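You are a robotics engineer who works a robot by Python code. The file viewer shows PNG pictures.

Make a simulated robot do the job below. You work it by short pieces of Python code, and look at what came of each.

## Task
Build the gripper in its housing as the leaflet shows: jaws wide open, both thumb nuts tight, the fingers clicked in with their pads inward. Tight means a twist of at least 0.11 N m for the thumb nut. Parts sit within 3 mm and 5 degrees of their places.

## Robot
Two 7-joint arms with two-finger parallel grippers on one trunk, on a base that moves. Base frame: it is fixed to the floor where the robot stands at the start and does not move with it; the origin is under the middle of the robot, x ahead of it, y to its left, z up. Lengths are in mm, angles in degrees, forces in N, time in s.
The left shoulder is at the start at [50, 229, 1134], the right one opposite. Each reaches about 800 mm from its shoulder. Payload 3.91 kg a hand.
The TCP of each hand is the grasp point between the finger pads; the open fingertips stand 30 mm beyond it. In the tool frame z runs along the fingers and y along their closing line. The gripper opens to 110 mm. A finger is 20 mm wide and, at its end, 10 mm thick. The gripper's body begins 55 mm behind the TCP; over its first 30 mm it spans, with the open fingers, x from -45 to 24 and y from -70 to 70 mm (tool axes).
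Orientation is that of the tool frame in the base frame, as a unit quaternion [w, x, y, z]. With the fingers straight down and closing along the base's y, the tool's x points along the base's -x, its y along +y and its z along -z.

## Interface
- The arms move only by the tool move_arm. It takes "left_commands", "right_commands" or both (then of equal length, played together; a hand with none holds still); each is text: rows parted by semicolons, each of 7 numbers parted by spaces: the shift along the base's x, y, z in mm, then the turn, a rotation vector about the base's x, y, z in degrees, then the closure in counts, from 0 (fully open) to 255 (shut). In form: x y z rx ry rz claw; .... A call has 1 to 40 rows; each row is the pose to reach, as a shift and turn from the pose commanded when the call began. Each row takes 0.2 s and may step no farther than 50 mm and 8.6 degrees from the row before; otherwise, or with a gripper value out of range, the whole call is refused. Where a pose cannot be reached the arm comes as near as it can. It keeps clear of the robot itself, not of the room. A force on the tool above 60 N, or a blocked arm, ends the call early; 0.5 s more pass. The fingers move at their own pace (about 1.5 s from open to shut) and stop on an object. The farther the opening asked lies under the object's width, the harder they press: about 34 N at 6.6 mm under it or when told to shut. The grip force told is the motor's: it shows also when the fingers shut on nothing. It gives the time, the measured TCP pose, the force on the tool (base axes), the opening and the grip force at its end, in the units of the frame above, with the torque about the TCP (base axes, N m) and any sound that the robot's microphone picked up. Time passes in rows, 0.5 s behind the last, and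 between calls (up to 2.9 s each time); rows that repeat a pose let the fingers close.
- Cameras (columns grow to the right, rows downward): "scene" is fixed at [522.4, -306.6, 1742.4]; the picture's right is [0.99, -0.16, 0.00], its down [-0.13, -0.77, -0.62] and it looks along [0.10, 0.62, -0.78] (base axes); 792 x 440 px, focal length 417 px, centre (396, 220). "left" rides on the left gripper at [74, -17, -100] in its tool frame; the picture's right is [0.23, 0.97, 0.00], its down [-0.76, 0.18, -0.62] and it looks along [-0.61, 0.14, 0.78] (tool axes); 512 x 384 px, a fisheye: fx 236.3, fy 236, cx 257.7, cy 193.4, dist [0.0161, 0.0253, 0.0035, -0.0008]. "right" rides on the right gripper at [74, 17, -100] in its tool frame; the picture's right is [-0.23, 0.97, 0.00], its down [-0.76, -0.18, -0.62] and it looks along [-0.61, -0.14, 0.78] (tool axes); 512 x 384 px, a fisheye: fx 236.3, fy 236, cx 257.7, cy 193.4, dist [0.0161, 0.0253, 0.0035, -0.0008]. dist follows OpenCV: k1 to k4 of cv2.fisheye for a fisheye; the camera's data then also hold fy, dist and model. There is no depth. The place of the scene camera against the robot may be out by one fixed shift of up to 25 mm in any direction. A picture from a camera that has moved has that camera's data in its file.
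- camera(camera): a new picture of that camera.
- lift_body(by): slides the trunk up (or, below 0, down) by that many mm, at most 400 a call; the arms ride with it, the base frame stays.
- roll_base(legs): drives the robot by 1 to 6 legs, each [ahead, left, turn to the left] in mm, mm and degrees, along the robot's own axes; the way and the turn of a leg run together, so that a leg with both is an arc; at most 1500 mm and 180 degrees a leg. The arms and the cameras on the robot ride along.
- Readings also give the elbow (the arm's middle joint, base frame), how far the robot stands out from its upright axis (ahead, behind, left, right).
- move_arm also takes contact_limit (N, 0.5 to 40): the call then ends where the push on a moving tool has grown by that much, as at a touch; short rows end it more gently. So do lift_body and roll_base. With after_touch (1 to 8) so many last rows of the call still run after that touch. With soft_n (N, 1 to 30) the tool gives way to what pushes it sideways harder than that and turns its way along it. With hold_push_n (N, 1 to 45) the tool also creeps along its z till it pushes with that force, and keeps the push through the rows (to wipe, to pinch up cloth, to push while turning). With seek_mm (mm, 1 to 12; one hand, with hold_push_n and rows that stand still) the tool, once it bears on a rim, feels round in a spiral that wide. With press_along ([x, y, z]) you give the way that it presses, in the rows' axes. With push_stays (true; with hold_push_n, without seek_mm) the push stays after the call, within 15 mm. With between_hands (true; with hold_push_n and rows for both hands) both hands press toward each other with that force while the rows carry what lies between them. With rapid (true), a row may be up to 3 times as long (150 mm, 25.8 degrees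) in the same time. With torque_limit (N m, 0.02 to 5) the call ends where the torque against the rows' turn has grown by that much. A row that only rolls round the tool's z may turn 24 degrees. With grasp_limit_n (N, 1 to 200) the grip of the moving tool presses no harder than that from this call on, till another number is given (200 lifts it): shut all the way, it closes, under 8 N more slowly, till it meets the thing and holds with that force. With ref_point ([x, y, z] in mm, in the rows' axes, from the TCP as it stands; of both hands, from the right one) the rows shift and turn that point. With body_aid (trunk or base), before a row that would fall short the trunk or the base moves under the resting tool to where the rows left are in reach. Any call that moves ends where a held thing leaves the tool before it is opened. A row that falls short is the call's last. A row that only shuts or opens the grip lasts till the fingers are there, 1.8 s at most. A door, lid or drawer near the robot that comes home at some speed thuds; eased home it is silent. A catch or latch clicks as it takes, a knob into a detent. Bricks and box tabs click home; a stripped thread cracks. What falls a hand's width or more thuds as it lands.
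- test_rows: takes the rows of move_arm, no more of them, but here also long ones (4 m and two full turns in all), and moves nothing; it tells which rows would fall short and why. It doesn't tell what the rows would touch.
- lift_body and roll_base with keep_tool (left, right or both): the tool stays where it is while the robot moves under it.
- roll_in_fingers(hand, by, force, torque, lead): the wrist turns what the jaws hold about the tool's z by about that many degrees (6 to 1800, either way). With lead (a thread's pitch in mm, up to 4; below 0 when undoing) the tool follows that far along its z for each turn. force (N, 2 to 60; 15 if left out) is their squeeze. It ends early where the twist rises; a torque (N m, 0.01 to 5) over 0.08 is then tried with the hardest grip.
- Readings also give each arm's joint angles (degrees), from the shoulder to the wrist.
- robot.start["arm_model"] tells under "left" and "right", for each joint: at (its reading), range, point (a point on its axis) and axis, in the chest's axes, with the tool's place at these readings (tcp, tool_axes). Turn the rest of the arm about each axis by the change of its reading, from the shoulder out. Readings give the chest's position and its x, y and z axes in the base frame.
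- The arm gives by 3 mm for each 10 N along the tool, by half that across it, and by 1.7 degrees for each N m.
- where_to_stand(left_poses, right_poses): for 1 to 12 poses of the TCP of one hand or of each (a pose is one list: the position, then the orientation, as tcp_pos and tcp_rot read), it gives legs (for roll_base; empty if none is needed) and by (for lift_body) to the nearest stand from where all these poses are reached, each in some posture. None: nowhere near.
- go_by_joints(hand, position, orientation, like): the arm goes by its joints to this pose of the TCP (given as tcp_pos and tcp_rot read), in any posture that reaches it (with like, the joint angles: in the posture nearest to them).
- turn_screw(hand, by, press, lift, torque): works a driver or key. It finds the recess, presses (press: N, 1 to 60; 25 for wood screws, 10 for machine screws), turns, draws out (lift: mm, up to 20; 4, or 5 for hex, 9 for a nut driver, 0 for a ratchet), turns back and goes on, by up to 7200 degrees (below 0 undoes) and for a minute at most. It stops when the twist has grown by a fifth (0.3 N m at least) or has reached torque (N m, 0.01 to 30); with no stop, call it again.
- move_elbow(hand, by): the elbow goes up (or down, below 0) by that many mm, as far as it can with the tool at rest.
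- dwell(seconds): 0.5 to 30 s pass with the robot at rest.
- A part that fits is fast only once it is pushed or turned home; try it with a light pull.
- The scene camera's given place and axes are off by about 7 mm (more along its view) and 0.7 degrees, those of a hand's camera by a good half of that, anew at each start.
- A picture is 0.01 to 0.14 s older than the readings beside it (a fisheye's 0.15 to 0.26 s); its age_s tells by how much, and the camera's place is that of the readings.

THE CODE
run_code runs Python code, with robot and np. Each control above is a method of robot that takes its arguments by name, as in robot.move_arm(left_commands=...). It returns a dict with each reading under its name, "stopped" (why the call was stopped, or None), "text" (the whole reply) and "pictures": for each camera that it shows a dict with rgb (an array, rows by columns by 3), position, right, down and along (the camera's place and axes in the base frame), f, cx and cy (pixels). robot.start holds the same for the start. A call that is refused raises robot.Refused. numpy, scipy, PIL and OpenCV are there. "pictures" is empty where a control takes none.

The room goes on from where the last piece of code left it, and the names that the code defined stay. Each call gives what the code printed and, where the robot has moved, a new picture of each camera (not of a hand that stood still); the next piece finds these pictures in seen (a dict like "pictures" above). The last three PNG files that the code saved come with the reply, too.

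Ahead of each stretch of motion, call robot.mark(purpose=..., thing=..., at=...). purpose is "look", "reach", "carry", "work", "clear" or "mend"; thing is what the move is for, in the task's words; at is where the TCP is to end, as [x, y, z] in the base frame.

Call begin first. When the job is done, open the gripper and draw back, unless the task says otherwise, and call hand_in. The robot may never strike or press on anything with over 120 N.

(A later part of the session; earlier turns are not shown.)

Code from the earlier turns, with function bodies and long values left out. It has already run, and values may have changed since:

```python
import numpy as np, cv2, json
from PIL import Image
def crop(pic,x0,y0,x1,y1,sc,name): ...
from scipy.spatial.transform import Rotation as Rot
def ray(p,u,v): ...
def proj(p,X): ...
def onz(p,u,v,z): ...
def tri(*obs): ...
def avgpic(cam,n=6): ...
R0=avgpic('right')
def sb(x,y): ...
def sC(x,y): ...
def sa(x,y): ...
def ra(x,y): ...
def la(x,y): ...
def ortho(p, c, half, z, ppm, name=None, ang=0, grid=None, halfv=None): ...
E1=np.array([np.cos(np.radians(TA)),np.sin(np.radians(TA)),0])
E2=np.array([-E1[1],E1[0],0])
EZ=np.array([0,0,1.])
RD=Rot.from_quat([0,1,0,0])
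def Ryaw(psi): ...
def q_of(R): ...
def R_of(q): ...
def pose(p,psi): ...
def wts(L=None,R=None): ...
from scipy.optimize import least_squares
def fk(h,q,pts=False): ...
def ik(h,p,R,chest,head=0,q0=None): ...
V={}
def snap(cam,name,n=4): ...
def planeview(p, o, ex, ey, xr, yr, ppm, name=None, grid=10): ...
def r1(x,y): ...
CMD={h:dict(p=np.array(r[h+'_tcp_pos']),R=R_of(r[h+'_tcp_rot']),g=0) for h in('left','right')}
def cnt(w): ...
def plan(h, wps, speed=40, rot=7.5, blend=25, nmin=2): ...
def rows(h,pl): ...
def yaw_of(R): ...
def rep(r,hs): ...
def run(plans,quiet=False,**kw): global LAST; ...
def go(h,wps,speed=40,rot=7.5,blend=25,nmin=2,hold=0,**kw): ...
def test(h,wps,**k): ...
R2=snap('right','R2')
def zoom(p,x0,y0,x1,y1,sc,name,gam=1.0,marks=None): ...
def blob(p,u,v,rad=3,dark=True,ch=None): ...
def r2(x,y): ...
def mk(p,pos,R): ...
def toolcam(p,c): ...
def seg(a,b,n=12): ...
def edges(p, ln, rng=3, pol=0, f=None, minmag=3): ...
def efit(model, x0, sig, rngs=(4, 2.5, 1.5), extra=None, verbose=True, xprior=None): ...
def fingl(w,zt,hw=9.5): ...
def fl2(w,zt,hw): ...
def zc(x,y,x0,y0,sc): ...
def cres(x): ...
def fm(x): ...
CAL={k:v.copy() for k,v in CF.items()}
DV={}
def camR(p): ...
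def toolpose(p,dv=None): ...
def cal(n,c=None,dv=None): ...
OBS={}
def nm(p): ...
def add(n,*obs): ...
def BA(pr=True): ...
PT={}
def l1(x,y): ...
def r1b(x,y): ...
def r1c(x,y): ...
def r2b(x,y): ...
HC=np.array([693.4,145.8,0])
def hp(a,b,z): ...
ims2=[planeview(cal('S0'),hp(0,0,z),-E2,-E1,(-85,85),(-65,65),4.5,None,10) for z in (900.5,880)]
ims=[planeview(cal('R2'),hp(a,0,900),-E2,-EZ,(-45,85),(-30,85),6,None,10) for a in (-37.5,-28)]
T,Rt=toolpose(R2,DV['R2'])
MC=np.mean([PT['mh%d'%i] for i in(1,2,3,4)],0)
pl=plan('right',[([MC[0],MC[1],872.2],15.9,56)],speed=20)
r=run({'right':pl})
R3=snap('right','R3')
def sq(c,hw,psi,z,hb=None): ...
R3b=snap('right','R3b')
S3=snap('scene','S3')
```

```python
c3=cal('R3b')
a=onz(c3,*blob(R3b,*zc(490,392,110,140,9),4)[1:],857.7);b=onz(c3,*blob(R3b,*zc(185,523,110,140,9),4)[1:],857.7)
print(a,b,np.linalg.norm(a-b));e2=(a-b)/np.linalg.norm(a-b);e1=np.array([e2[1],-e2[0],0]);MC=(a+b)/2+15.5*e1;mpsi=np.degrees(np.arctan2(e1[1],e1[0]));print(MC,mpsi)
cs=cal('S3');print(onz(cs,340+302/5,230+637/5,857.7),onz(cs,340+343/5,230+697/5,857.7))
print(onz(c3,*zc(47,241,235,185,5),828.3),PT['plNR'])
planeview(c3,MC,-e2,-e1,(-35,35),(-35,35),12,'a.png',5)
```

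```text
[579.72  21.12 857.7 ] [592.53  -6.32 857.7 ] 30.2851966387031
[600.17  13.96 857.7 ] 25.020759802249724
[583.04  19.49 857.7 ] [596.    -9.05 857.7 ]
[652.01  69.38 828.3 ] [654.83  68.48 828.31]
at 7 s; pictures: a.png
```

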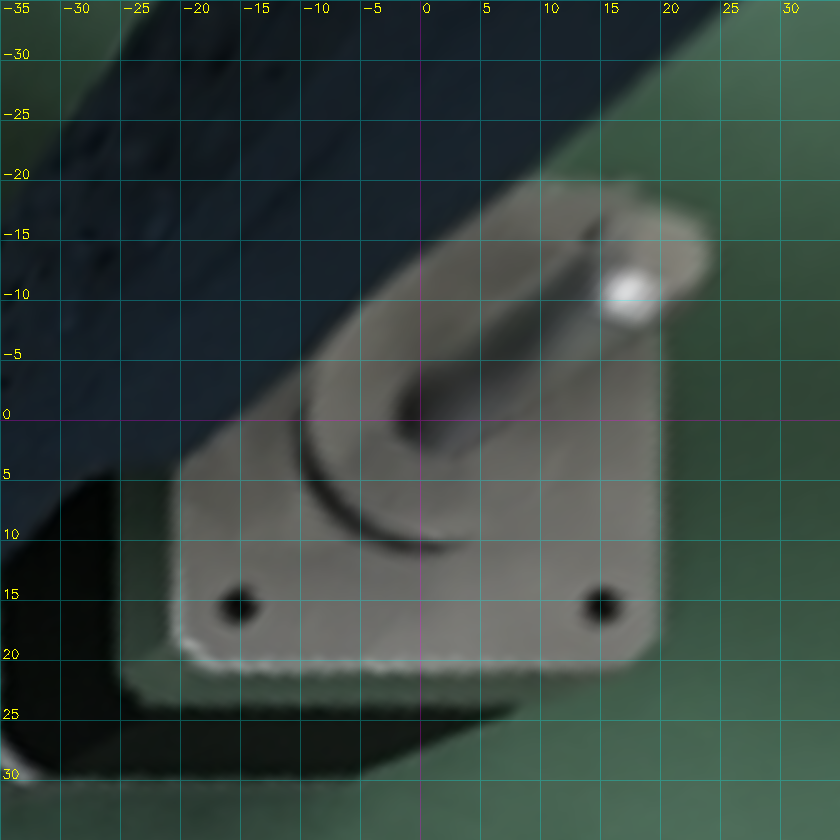

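```python
Ch=Rot.from_euler('z',0.003)
for q in ([115.88,5.82,-74.63,72.68,-68.87,113.42,-105.16],[98.1, 32.3, -99.4, 134.3, -88.8, 81.4, -94.1],[91.0, 30.4, -107.6, 131.5, -100.4, 76.6, -93.6]):
    a_,b_=fk('right',q);print(Ch.apply(a_)+[291.5,159.4,1133.6],yaw_of(Ch*Rot.from_matrix(b_)))
for n in('R1','R2','R3','R3b'): T,Rt=toolpose(V[n]);print(n,T,yaw_of(Rt))
p=dict(r['pictures']['right'],cam='right') if 'right' in r['pictures'] else None
if p: print(toolpose(p)[0])
k=31/np.linalg.norm(a-b);o=c3['position'];MCrel=o+((a+b)/2-o)*k+15.5*e1-toolpose(R3b)[0];print(MCrel)
tgt=CMD['right']['p']+MCrel;print(tgt)
robot.mark(purpose="mend",thing="motor",at=[float(tgt[0]),float(tgt[1]),871])
c=CMD['right']['p']
r=go('right',[([c[0]-1,c[1]+2,925],None,64),([tgt[0],tgt[1],925],24.8,64),([tgt[0],tgt[1],905],24.8,64)],speed=22,blend=14)
R4=snap('right','R4');zoom(R4,200,90,330,210,8,'a.png',0.7)
T,Rt=toolpose(R4);print(T,yaw_of(Rt))
```

```text
[ 707.65  177.45 1209.8 ] [ 0.15 -0.01  0.01]
[573.81  78.11 935.6 ] [15.62 -0.22  0.2 ]
[574.79  79.44 869.77] [15.89  0.44  0.12]
R1 [ 707.13  176.95 1211.69] [0.15 0.06 0.09]
R2 [575.3   77.84 937.47] [15.64 -0.34  0.24]
R3 [574.81  79.7  871.29] [15.89  0.45  0.12]
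R3b [574.81  79.7  871.29] [15.89  0.45  0.12]
[ 27.43 -67.29 -16.19]
[601.55  11.57 856.01]
right tcp [602.4, 13.4, 902.8] ypr [24.71  0.45  0.1 ] cmd [601.55  11.57 905.  ] [24.8  0.   0. ] 
  F [-0.4, -0.8, 1.1] M [0.0, 0.02, -0.03] w 65.0 gf 0.0 q [95.7, 46.3, -105.5, 133.5, -94.6, 79.1, -117.5]
  t 8.8 stopped: None | right joints allow a turn about the tool's z of: [290.0, -50.0] | chest position: [291.6, 159.4, 1133.9]
[603.81  12.46 903.35] [24.74  0.41  0.09]
at 9 s; pictures: scene, right, a.png
```

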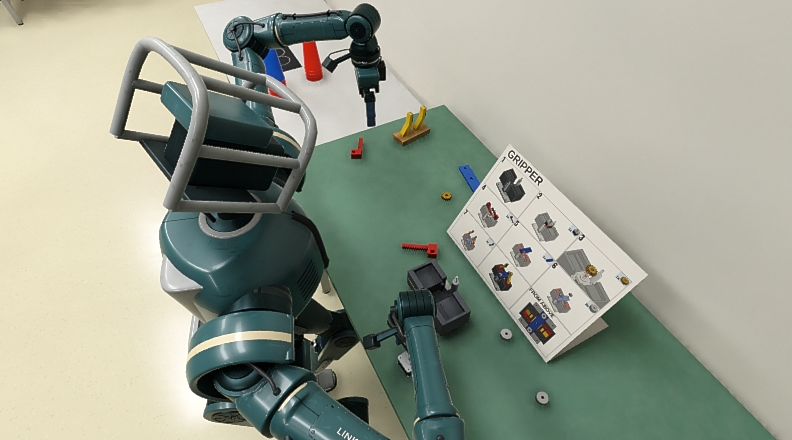

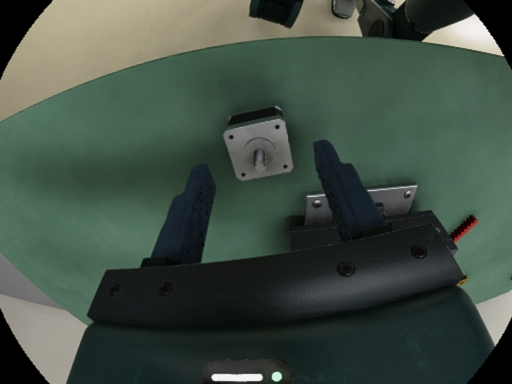

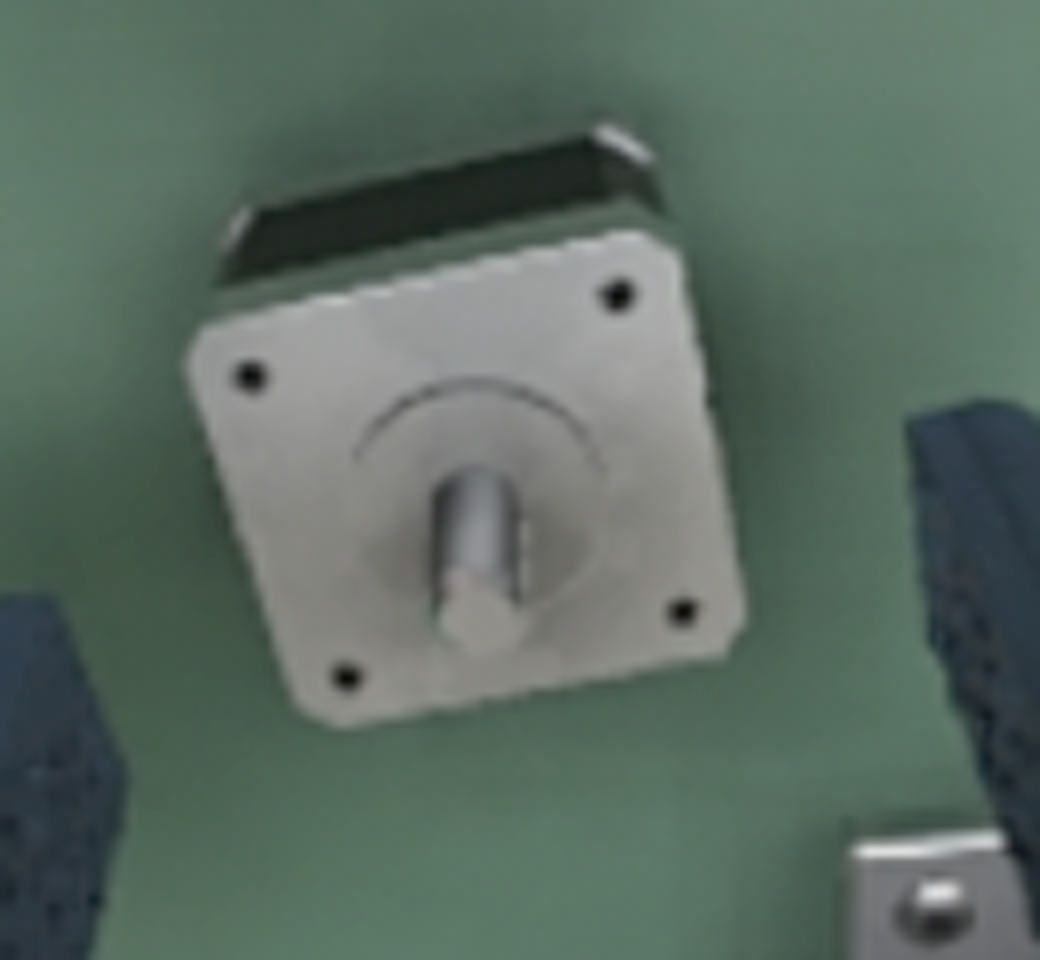

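```python
HOL=np.array([[-15.5,15.5,0],[15.5,15.5,0],[15.5,-15.5,0],[-15.5,-15.5,0]])
def flat(p,c=None):
    # camera in an upright hand frame: origin TCP, x = forward (-tool x), y = tool y, z = up (-tool z)
    q=toolcam(p,CAL[p['cam']] if c is None else c);return mk(q,RD.apply(q['position']),RD*camR(q))
def xfm(x,P): return Rot.from_euler('ZYX',x[3:6],degrees=True).apply(P)+x[:3]
def pnp(cam,P,uv,x0,sig=(50,50,50,30,.4,.4),spx=.15):
    x0=np.array(x0,float)
    sol=least_squares(lambda x:np.r_[((proj(cam,xfm(x,P))-uv)/spx).ravel(),(x-x0)/sig],x0)
    print('pose',sol.x,'res px',(sol.fun[:-6]*spx).round(2));return sol.x
uv=np.array([blob(R4,*zc(x,y,200,90,8),3.5)[1:] for x,y in((617,294),(683,611),(346,677),(251,376))])
x=pnp(flat(R4),HOL,uv,[0,0,-47,0,0,0])
x=pnp(cal('R4'),HOL,uv,[600,12,857,25,0,0],sig=(50,50,50,30,.01,.01))
x=pnp(cal('R2'),HOL,np.array([OBS['mh%d'%i]['R2'] for i in(1,2,3,4)]),[600,12,857,25,0,0],sig=(50,50,50,30,.01,.01))
zoom(R4,280,170,500,300,6,'a.png',0.6)
```

```text
pose [ -0.37  -1.46 -46.93   0.25  -0.2   -0.05] res px [ 0.03  0.11  0.02 -0.08  0.02  0.01 -0.08 -0.04]
pose [603.82  10.92 856.31  24.98  -0.    -0.  ] res px [ 0.01  0.09  0.01 -0.06  0.02  0.04 -0.05 -0.06]
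pose [574.15  78.86 857.67  15.82  -0.    -0.  ] res px [ 0.04  0.08  0.02 -0.    0.05 -0.06 -0.11 -0.01]
at 9 s; pictures: a.png
```

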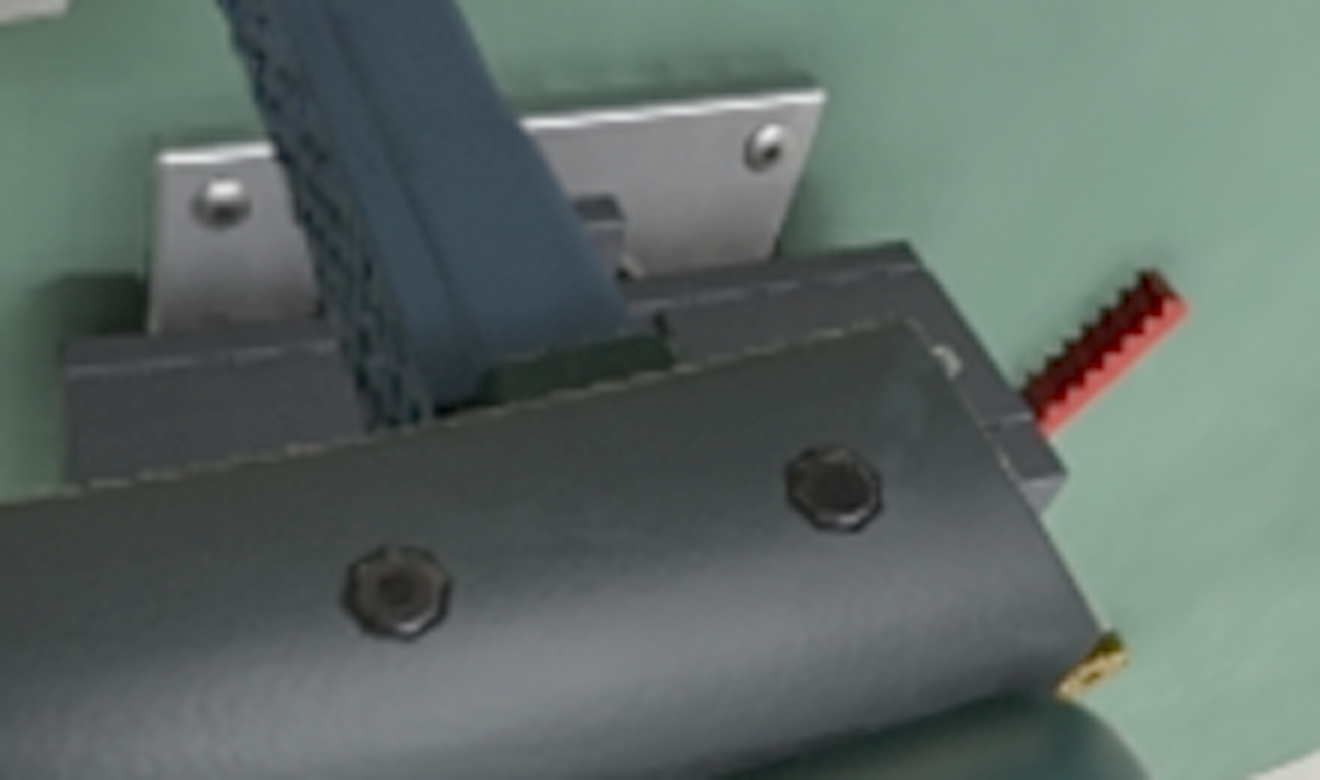

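```python
CMD['right']['R']=Rot.from_euler('ZYX',[24.8,0.3,0.08],degrees=True)*RD
def Rz(a): return Rot.from_euler('z',a,degrees=True)
tgt=CMD['right']['p']+Rz(24.8).apply([-0.5,-1.46,-31.9])
robot.mark(purpose="reach",thing="motor",at=tgt.round(1).tolist())
pl=plan('right',[(tgt,25.05,54)],speed=16);pl+=[pl[-1],(pl[-1][0],pl[-1][1],cnt(33))]
r=run({'right':pl})
R5=snap('right','R5');zoom(R5,200,120,330,240,8,'a.png',0.7)
```

```text
right tcp [601.3, 11.8, 870.9] ypr [25.41 -0.06 -0.25] cmd [601.71  10.03 873.1 ] [25.05  0.    0.  ] 
  F [-0.5, 0.2, -0.4] M [-0.04, -0.02, -0.01] w 41.8 gf 29.2 q [91.6, 46.0, -108.5, 132.7, -101.2, 76.7, -117.3]
  t 10.4 stopped: None | left_mean force: [0.23, -0.11, 0.04] | right_mean force: [-0.03, 0.22, -0.03] | right joints allow a turn about the tool's z of: [290.0, -50.0] | chest position: [291.6, 159.4, 1133.9]
at 10 s; pictures: scene, right, a.png
```

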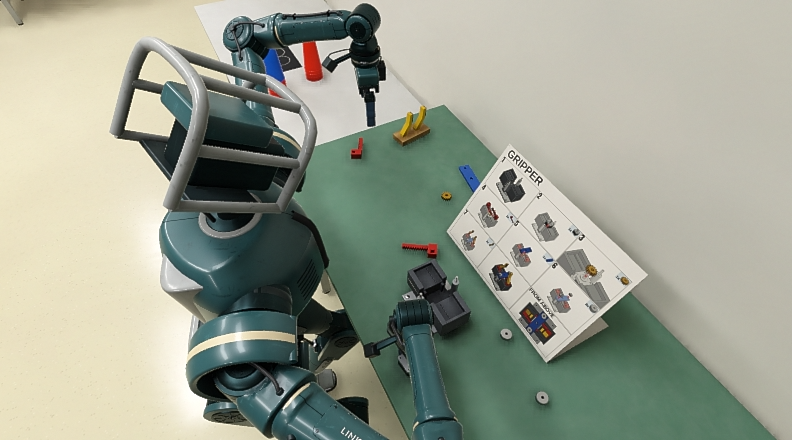

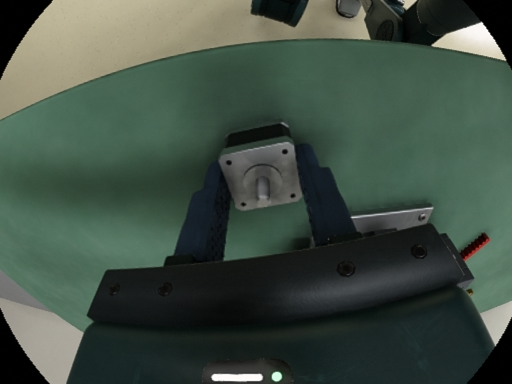

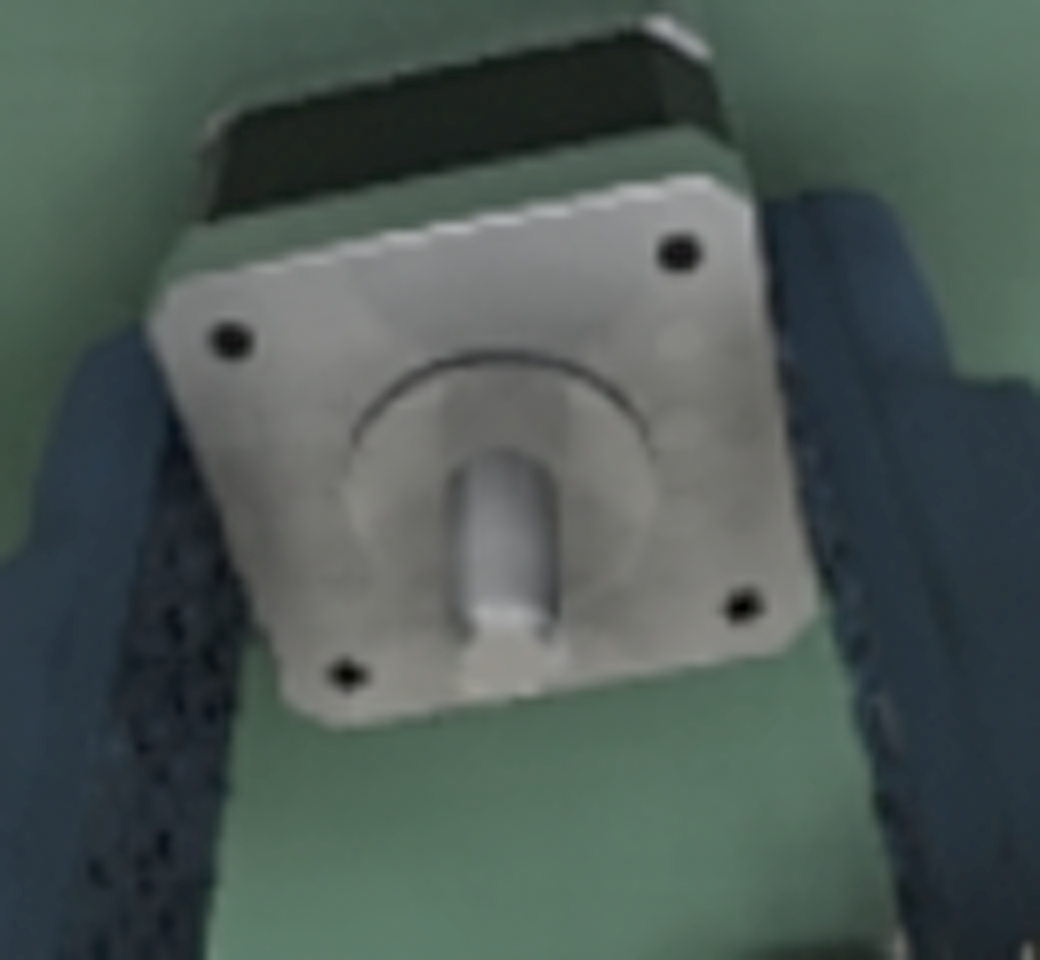

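```python
uv5=np.array([blob(R5,*zc(x,y,200,120,8),4)[1:] for x,y in((679,253),(742,606),(347,674),(231,341))])
xm=pnp(flat(R5),HOL,uv5,[0,0,-15,0,0,0])
robot.mark(purpose="carry",thing="motor",at=[693.4,145.8,901])
c=CMD['right']['p']
r=go('right',[([c[0],c[1],900],None,None),([c[0]+5,c[1]+8,1000],0,None),([693.4,145.8,1005],-71.6,None),([693.4,145.8,965],-71.6,None)],speed=30,blend=22)
R6=snap('right','R6');zoom(R6,110,0,420,270,4.5,'a.png',0.6)
print(toolpose(R6)[0],yaw_of(toolpose(R6)[1]))
xm=pnp(flat(R6),HOL,np.array([blob(R6,*u,4)[1:] for u in uv5]),[0,0,-15,0,0,0])
```

```text
pose [  0.61  -0.04 -14.55  -0.12   0.1    0.12] res px [ 0.04 -0.06 -0.09  0.03  0.06  0.02 -0.01  0.01]
right tcp [694.8, 147.2, 962.5] ypr [-71.52   0.21  -0.29] cmd [693.4 145.8 965. ] [-71.6   0.    0. ] 
  F [-0.3, -0.2, -2.2] M [-0.01, -0.01, 0.01] w 41.8 gf 29.2 q [104.5, 17.6, -102.8, 102.3, -77.8, 79.1, -26.3]
  t 14.4 stopped: None | right joints allow a turn about the tool's z of: [230.0, -140.0] | chest position: [291.7, 159.4, 1134.2]
[695.52 145.59 964.79] [-71.57   0.06  -0.25]
pose [  0.69  -0.01 -14.61  -0.17   0.03   0.05] res px [ 0.04  0.   -0.08 -0.01  0.08  0.03 -0.04 -0.02]
at 14 s; pictures: scene, right, a.png
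```

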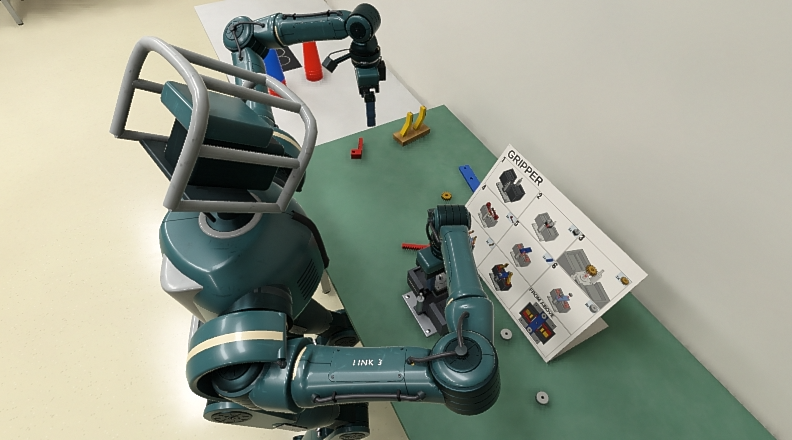

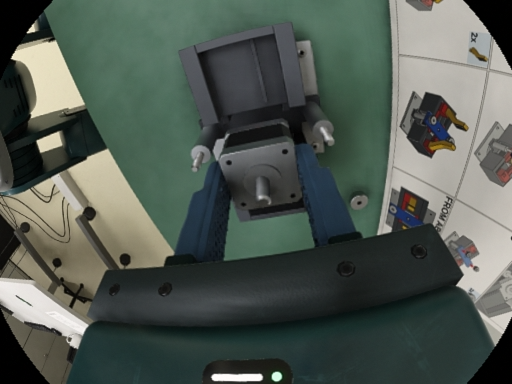

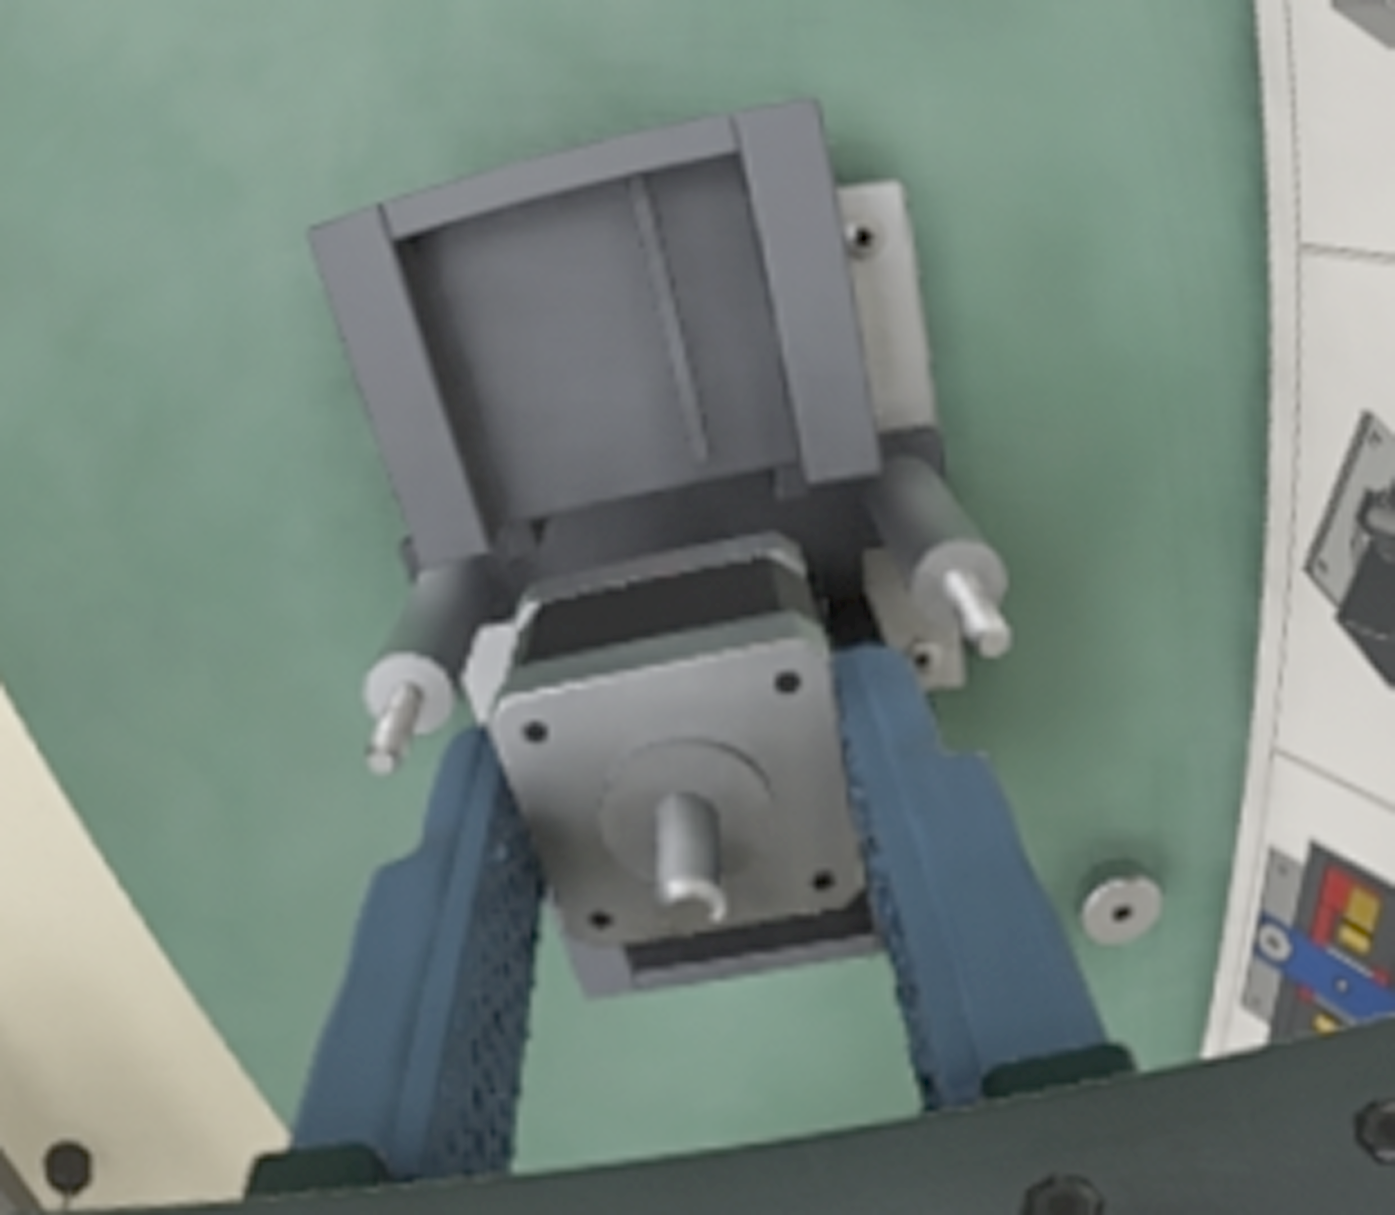

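```python
def circ(c,r,a0=0,a1=360,n=16):
    t=np.radians(np.linspace(a0,a1,n));return np.array(c,float)+r*np.c_[np.cos(t),np.sin(t),0*t]
HD=dict(W=38,L=79,w=25.5,l=73.5,g=21.7,sp=47.5,rp=8.7,zp=0.5,zf=-12.5)
def hedges(D):
    W,L,w,l,g,sp,rp,zp,zf=[D[k] for k in HD];E={}
    for sb_,nb in((1,'L'),(-1,'R')):
        E['end'+nb]=seg([-W+2,sb_*L,0],[W-2,sb_*L,0],16);E['iend'+nb]=seg([-w+2,sb_*l,0],[w-2,sb_*l,0],12)
        E['floor'+nb]=seg([-18,sb_*g,zf],[18,sb_*g,zf],10)
        for sa_,na in((1,'F'),(-1,'N')):
            E['out'+na+nb]=seg([sa_*W,sb_*(g+2),0],[sa_*W,sb_*(L-2),0],14);E['in'+na+nb]=seg([sa_*w,sb_*(g+2),0],[sa_*w,sb_*(l-2),0],12)
            E['gap'+na+nb]=seg([sa_*(w+2),sb_*g,0],[sa_*(W-2),sb_*g,0],5)
    E['postF']=circ([sp,0,zp],rp);E['postN']=circ([-sp,0,zp],rp)
    return E
def hidden(o,P,boxes):
    m=np.zeros(len(P),bool);d=P-o;d=np.where(np.abs(d)<1e-9,1e-9,d)
    for lo,hi in boxes:
        t1=(np.array(lo)-o)/d;t2=(np.array(hi)-o)/d;tn=np.minimum(t1,t2).max(1);tf=np.maximum(t1,t2).min(1)
        m|=(tn<tf)&(tf>0)&(tn<1)
    return m
def handboxes(w):
    B=[([-26,-72,53],[47,72,200])]
    for sg in(1,-1):
        for th,z0 in((11,-31),(16,-3)):
            y=sorted([sg*(w/2-1),sg*(w/2+th)]);B.append(([-11.5,y[0],z0],[11.5,y[1],55]))
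    return B
def relpose(n,X):
    # world pose X (x,y,z,yaw,pitch,roll) in the upright hand frame of view n
    T,Rt=toolpose(V[n],DV.get(n));U=Rt*RD.inv()
    return np.r_[U.inv().apply(np.array(X[:3])-T),(U.inv()*Rot.from_euler('ZYX',X[3:],degrees=True)).as_euler('ZYX',degrees=True)]
def abspose(n,x):
    T,Rt=toolpose(V[n],DV.get(n));U=Rt*RD.inv()
    return np.r_[U.apply(x[:3])+T,(U*Rot.from_euler('ZYX',x[3:6],degrees=True)).as_euler('ZYX',degrees=True)]
HX=np.array([693.2,146.0,900.5,18.4,0,0])
def vismask(n,x,E,boxes,skip=()):
    c=flat(V[n]);M={}
    for k,ln in E.items():
        m=~hidden(c['position'],xfm(x,ln),boxes)
        if m.sum()>=3 and k not in skip: M[k]=m
    return M
MB=[([-22,-22.5,-50],[23,22.5,-13.5])]
vs=[('R6',handboxes(42)+MB),('R1',handboxes(110))]
xs=[relpose(n,HX) for n,_ in vs];Ms=[vismask(n,x,hedges(HD),b) for (n,b),x in zip(vs,xs)]
def hm(x):
    E=hedges(dict(zip(HD,x[-9:])))
    return [(flat(V[n]),xfm(x[6*i:6*i+6],E[k][m])) for i,(n,_) in enumerate(vs) for k,m in Ms[i].items()]
print(xs)
xh=efit(hm,np.r_[np.concatenate(xs),list(HD.values())],[2,2,1.2,.5,.3,.3]*len(vs)+[1.5]*9,(4,2.5,1.5,1.2))
print(list(Ms[0]));print(abspose('R6',xh[:6]),abspose('R1',xh[6:12]))
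zoom(flat(R6),165,10,350,230,6,'a.png',0.6,[e[1] for e in hm(xh)[:len(Ms[0])]])
zoom(R6,380,80,490,250,8,'b.png',0.8)
```

```text
[array([ -1.06,  -1.79, -64.3 ,  89.97,  -0.25,  -0.06]), array([ -13.62,  -30.84, -311.19,   18.21,   -0.07,   -0.05])]
x [   0.34   -0.73  -65.11   89.97   -0.46   -0.17  -13.87  -30.73 -310.58   18.17   -0.1    -0.09   38.16   79.76   25.93   74.02   21.71   47.95
    8.06    0.45  -12.99] 
sd [0.23 0.08 0.49 0.08 0.21 0.17 0.19 0.16 1.08 0.1  0.29 0.27 0.14 0.24 0.1  0.23 0.13 0.19 0.09 0.37 0.48] 
res [(-0.54, 16), (-0.01, 12), (-0.06, 10), (0.03, 12), (0.09, 12), (0.11, 5), (-0.09, 12), (0.1, 12), (-0.2, 5), (-0.11, 13), (0.05, 12), (0.39, 4), (0.03, 12), (0.1, 14), (-0.04, 16), (0.01, 12), (0.02, 10), (0.01, 14), (-0.0, 12), (-0.13, 4), (0.19, 14), (-0.0, 12), (-0.11, 5), (-0.14, 16), (0.02, 12), (0.06, 10), (-0.09, 14), (-0.02, 12), (0.17, 4), (-0.16, 14), (0.12, 12), (-0.1, 5), (-0.08, 16), (-0.06, 12)]
['endL', 'iendL', 'floorL', 'outFL', 'inFL', 'gapFL', 'outNL', 'inNL', 'gapNL', 'endR', 'iendR', 'outNR', 'postF', 'postN']
[694.65 145.01 899.68  18.4   -0.21  -0.11] [692.95 146.12 901.1   18.36  -0.03  -0.04]
at 14 s; pictures: a.png, b.png
```

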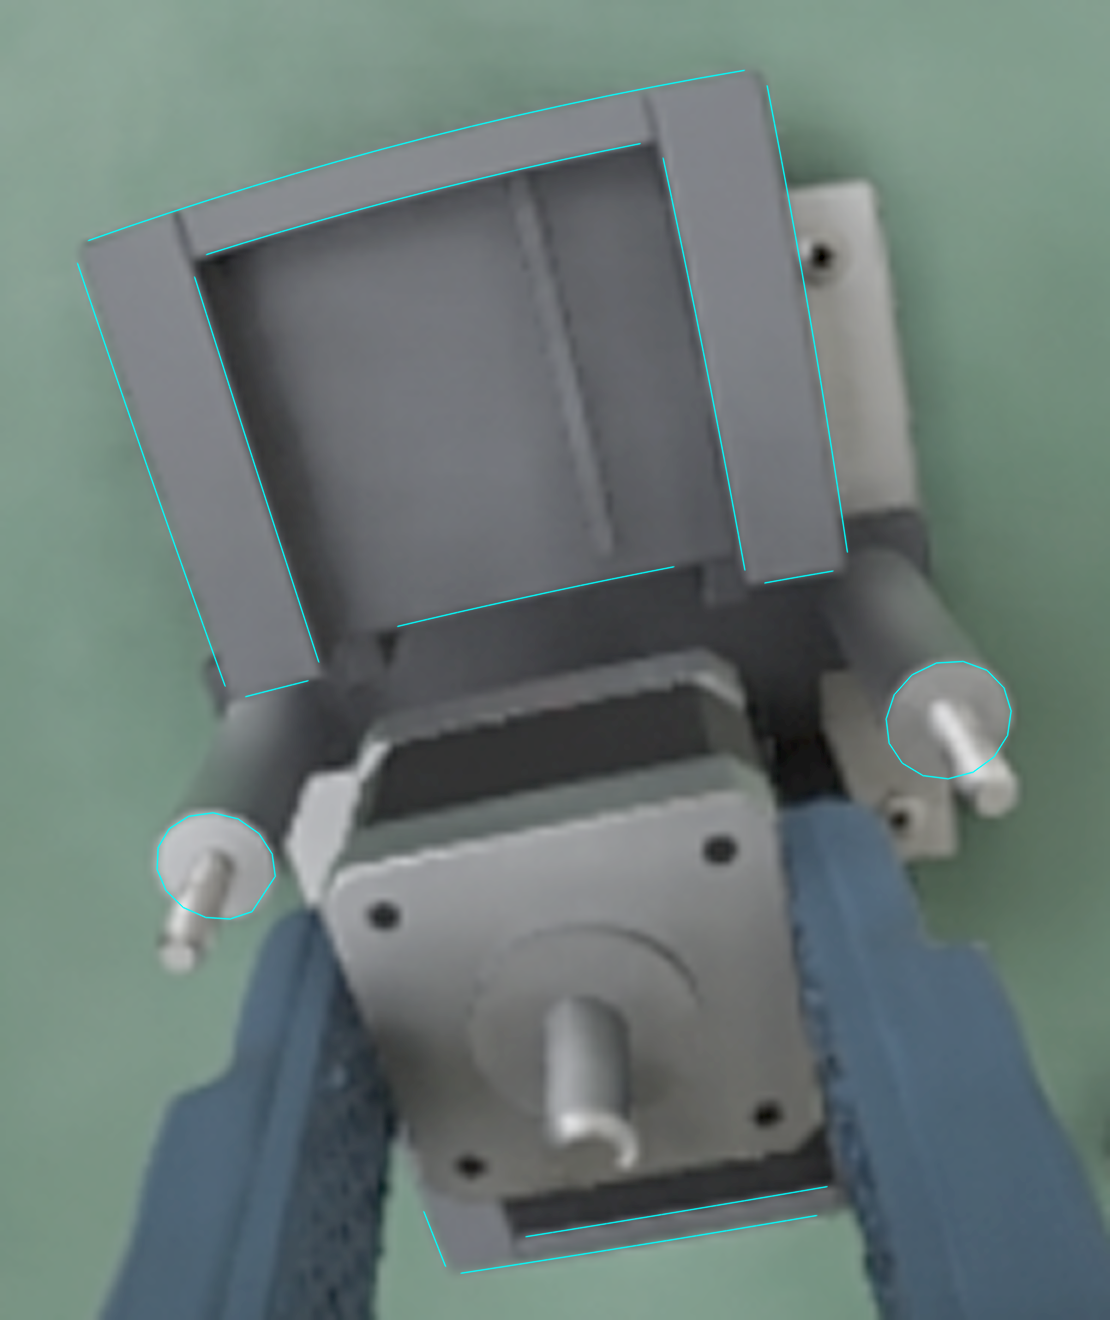

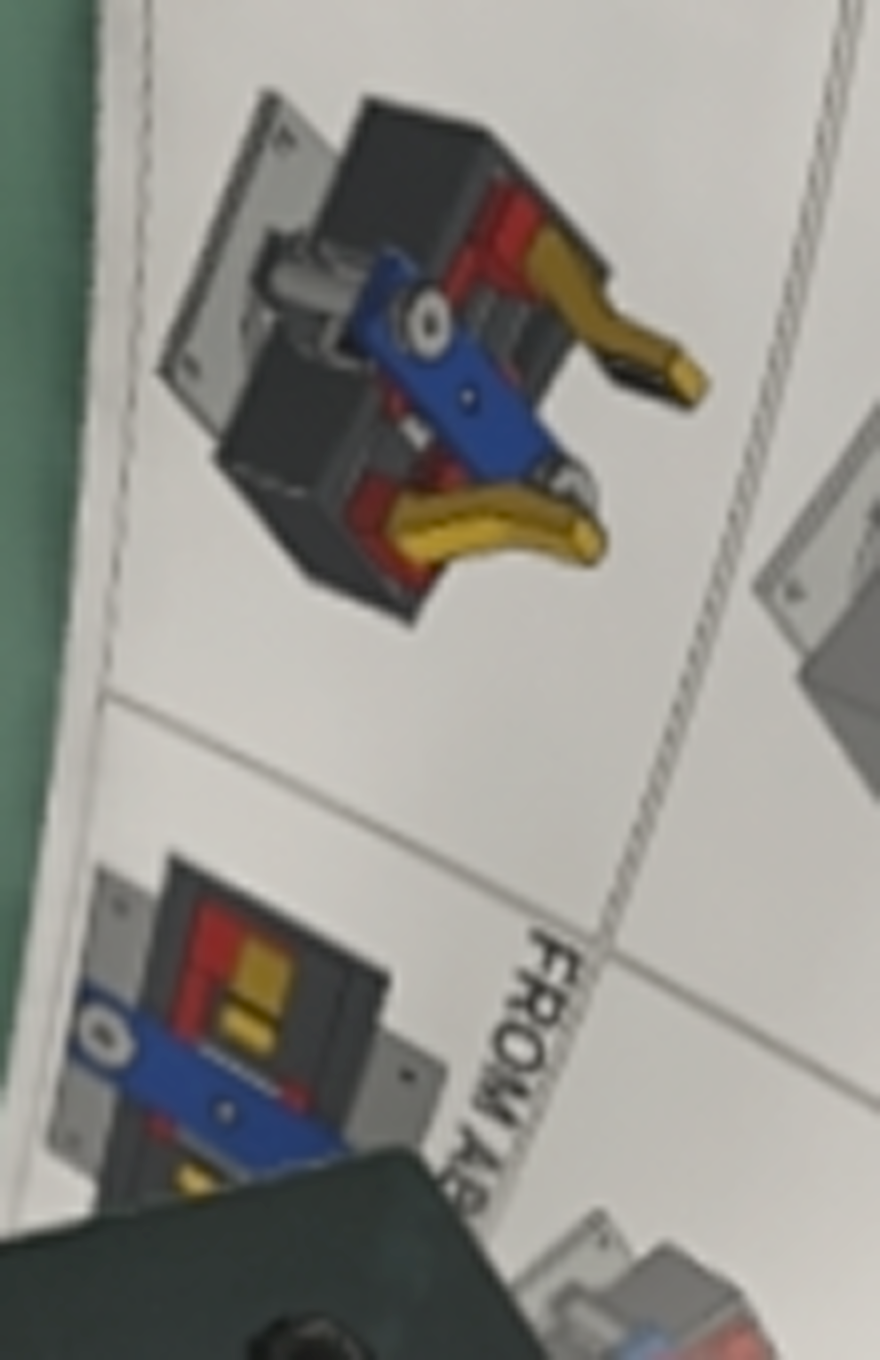

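```python
HD.update(dict(zip(HD,xh[-9:])));HE=hedges(HD)
def inv(x,P): return Rot.from_euler('ZYX',x[3:6],degrees=True).inv().apply(np.array(P,float)-x[:3])
def hfit(n,boxes,skip=(),x0=None,show=None,rngs=(5,3,1.5,1.2),verbose=True):
    x0=relpose(n,HX) if x0 is None else x0;M=vismask(n,x0,HE,boxes,skip);c=flat(V[n])
    mdl=lambda x:[(c,xfm(x,HE[k][m])) for k,m in M.items()]
    x=efit(mdl,x0,[3,3,3,.6,.2,.2],rngs,verbose=verbose)
    if verbose: print(list(M))
    print('housing abs',abspose(n,x),' TCP in housing',inv(x,[0,0,0]))
    if show:
        uv=proj(c,np.vstack([e[1] for e in mdl(x)]));lo=np.maximum(uv.min(0)-12,0).astype(int);hi=np.minimum(uv.max(0)+12,[512,384]).astype(int)
        zoom(c,lo[0],lo[1],hi[0],hi[1],int(1300/max(hi-lo)),show,0.6,[e[1] for e in mdl(x)])
    return x
x6=xh[:6];mb=inv(x6,xfm(xm,[0,0,-34]));print(mb)
c=CMD['right'];tgt=c['p']+Rz(18.4).apply([-mb[0],-mb[1],3-mb[2]])
dR=Rot.from_rotvec(Rz(-71.6).apply([0.3,0,0])+[0,0,0.1],degrees=True)
tgt-=dR.apply([0,0,-48.6])-[0,0,-48.6]
r=go('right',[(tgt,dR*c['R'],None)],speed=10,hold=1)
R7=snap('right','R7');x7=hfit('R7',handboxes(42)+MB,show='a.png')
print('motor bottom',inv(x7,xfm(xm,[0,0,-34])),'top',inv(x7,xm[:3]))
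```

```text
[ 0.88 -0.38 16.5 ]
right tcp [693.5, 147.7, 950.1] ypr [-71.52  -0.09   0.07] cmd [692.21 145.8  951.5 ] [-71.5  -0.    0.3] 
  F [0.3, 0.8, -2.9] M [0.0, -0.01, 0.0] w 41.8 gf 28.9 q [103.3, 17.4, -103.9, 102.7, -79.6, 77.8, -25.6]
  t 15.5 stopped: None | right joints allow a turn about the tool's z of: [230.0, -140.0] | chest position: [291.7, 159.5, 1134.2]
x [ -0.6   -0.95 -51.87  89.94  -0.03  -0.03] 
sd [0.06 0.06 0.13 0.06 0.15 0.09] 
res [(-0.16, 16), (0.09, 12), (0.0, 10), (0.11, 12), (0.01, 12), (-0.1, 5), (-0.25, 14), (0.2, 12), (-0.31, 5), (0.0, 13), (0.05, 12), (0.34, 4), (-0.16, 4), (-0.05, 14), (0.09, 13)]
['endL', 'iendL', 'floorL', 'outFL', 'inFL', 'gapFL', 'outNL', 'inNL', 'gapNL', 'endR', 'iendR', 'outNR', 'inNR', 'postF', 'postN']
housing abs [693.56 146.27 898.8   18.41  -0.14  -0.12]  TCP in housing [ 0.98 -0.63 51.87]
motor bottom [ 0.97 -1.27  3.26] top [ 0.96 -1.31 37.26]
at 16 s; pictures: scene, right, a.png
```

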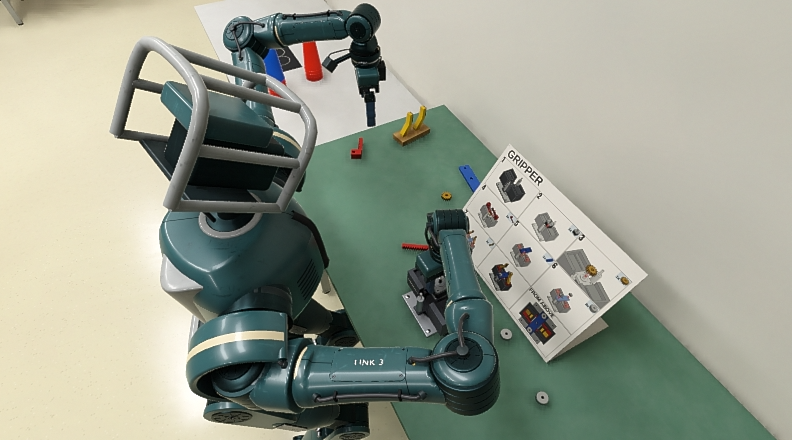

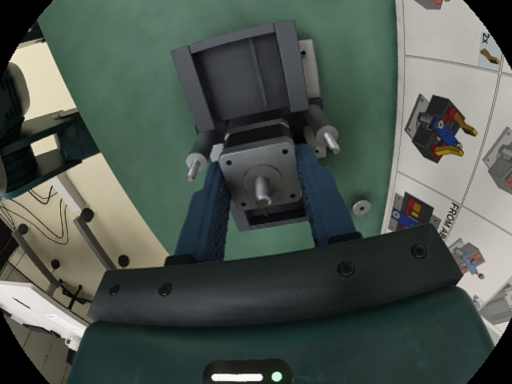

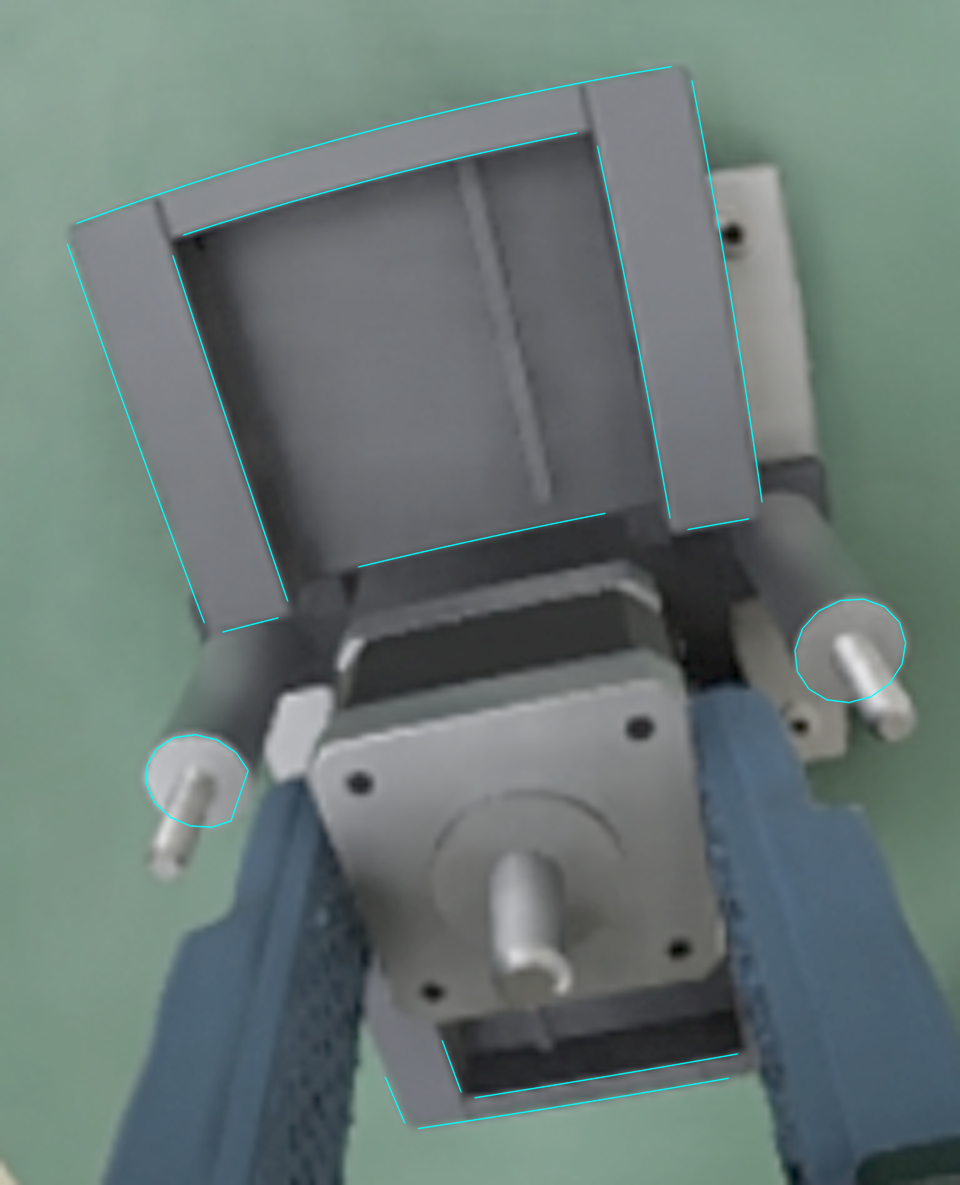

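```python
mb=inv(x7,xfm(xm,[0,0,-34]))
tgt=CMD['right']['p']+Rz(18.4).apply([-mb[0],-mb[1],-1.8])
r=go('right',[(tgt,None,None)],speed=10)
R8=snap('right','R8');x8=hfit('R8',handboxes(42)+MB,verbose=False);print(x8,toolpose(R8)[0],toolpose(R7)[0])
print('motor bottom',inv(x8,xfm(xm,[0,0,-34])),'top',inv(x8,xm[:3]))
```

```text
right tcp [691.7, 147.3, 948.9] ypr [-71.61   0.     0.  ] cmd [690.88 146.7  949.7 ] [-71.5  -0.    0.3] 
  F [0.1, -0.4, -2.4] M [0.04, 0.02, -0.04] w 41.8 gf 29.5 q [103.3, 17.4, -104.0, 103.2, -79.8, 77.6, -25.1]
  t 16.2 stopped: None | right joints allow a turn about the tool's z of: [230.0, -140.0] | chest position: [291.7, 159.4, 1134.2]
housing abs [692.58 145.62 900.52  18.4   -0.1   -0.08]  TCP in housing [-0.38  0.49 49.92]
[  0.58   0.37 -49.92  90.05   0.02  -0.1 ] [691.96 146.01 950.44] [694.54 146.04 950.68]
motor bottom [-0.35 -0.1   1.31] top [-0.39 -0.17 35.31]
at 16 s; pictures: scene
```

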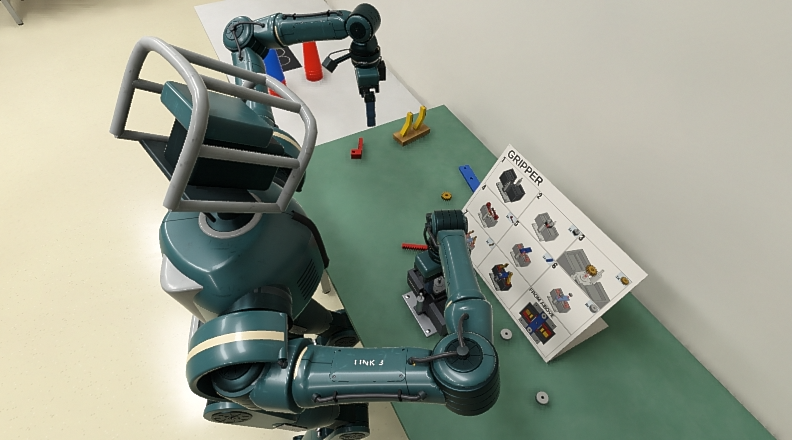

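```python
tgt=CMD['right']['p']+Rz(18.4).apply([0.3,0.1,-52])
r=go('right',[(tgt,None,None)],speed=4.5,contact_limit=6)
R9=snap('right','R9');x9=hfit('R9',handboxes(42)+MB,verbose=False,show='a.png');print(x9)
xm9=pnp(flat(R9),HOL,np.array([blob(R9,*u,4)[1:] for u in uv5]),[0,0,-15,0,0,0])
print('motor bottom',inv(x9,xfm(xm9,[0,0,-34])),'top',inv(x9,xm9[:3]))
```

```text
right tcp [692.3, 146.7, 933.6] ypr [-71.52   0.     0.  ] cmd [692.3 146.7 933.6] [-71.5  -0.    0.3] 
  F [0.0, 0.7, -2.5] M [0.01, -0.03, -0.01] w 41.8 gf 29.1 q [101.7, 17.1, -105.0, 103.0, -81.6, 76.4, -24.8]
  t 18.0 stopped: stopped in row 7 (right hand): the force on the tool changed by as much as was asked; the commanded pose now lies on the row's line, as far along as the tool got | right joints allow a turn about the tool's z of: [200.0, -140.0] | chest position: [291.8, 159.4, 1134.2] | stopped in row 7 (right hand): the force on the tool changed by as much as was asked; the commanded pose now lies on the row's line, as far along as the tool got
housing abs [693.33 146.01 900.66  18.35  -0.11  -0.16]  TCP in housing [-0.7   0.86 33.78]
[  0.93   0.74 -33.78  89.95  -0.07  -0.12]
pose [  0.69  -0.01 -14.57  -0.13  -0.     0.04] res px [ 0.02  0.01 -0.03 -0.02  0.03  0.03 -0.02 -0.02]
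motor bottom [ -0.74   0.27 -14.79] top [-0.73  0.2  19.21]
at 18 s; pictures: scene, right, a.png
```

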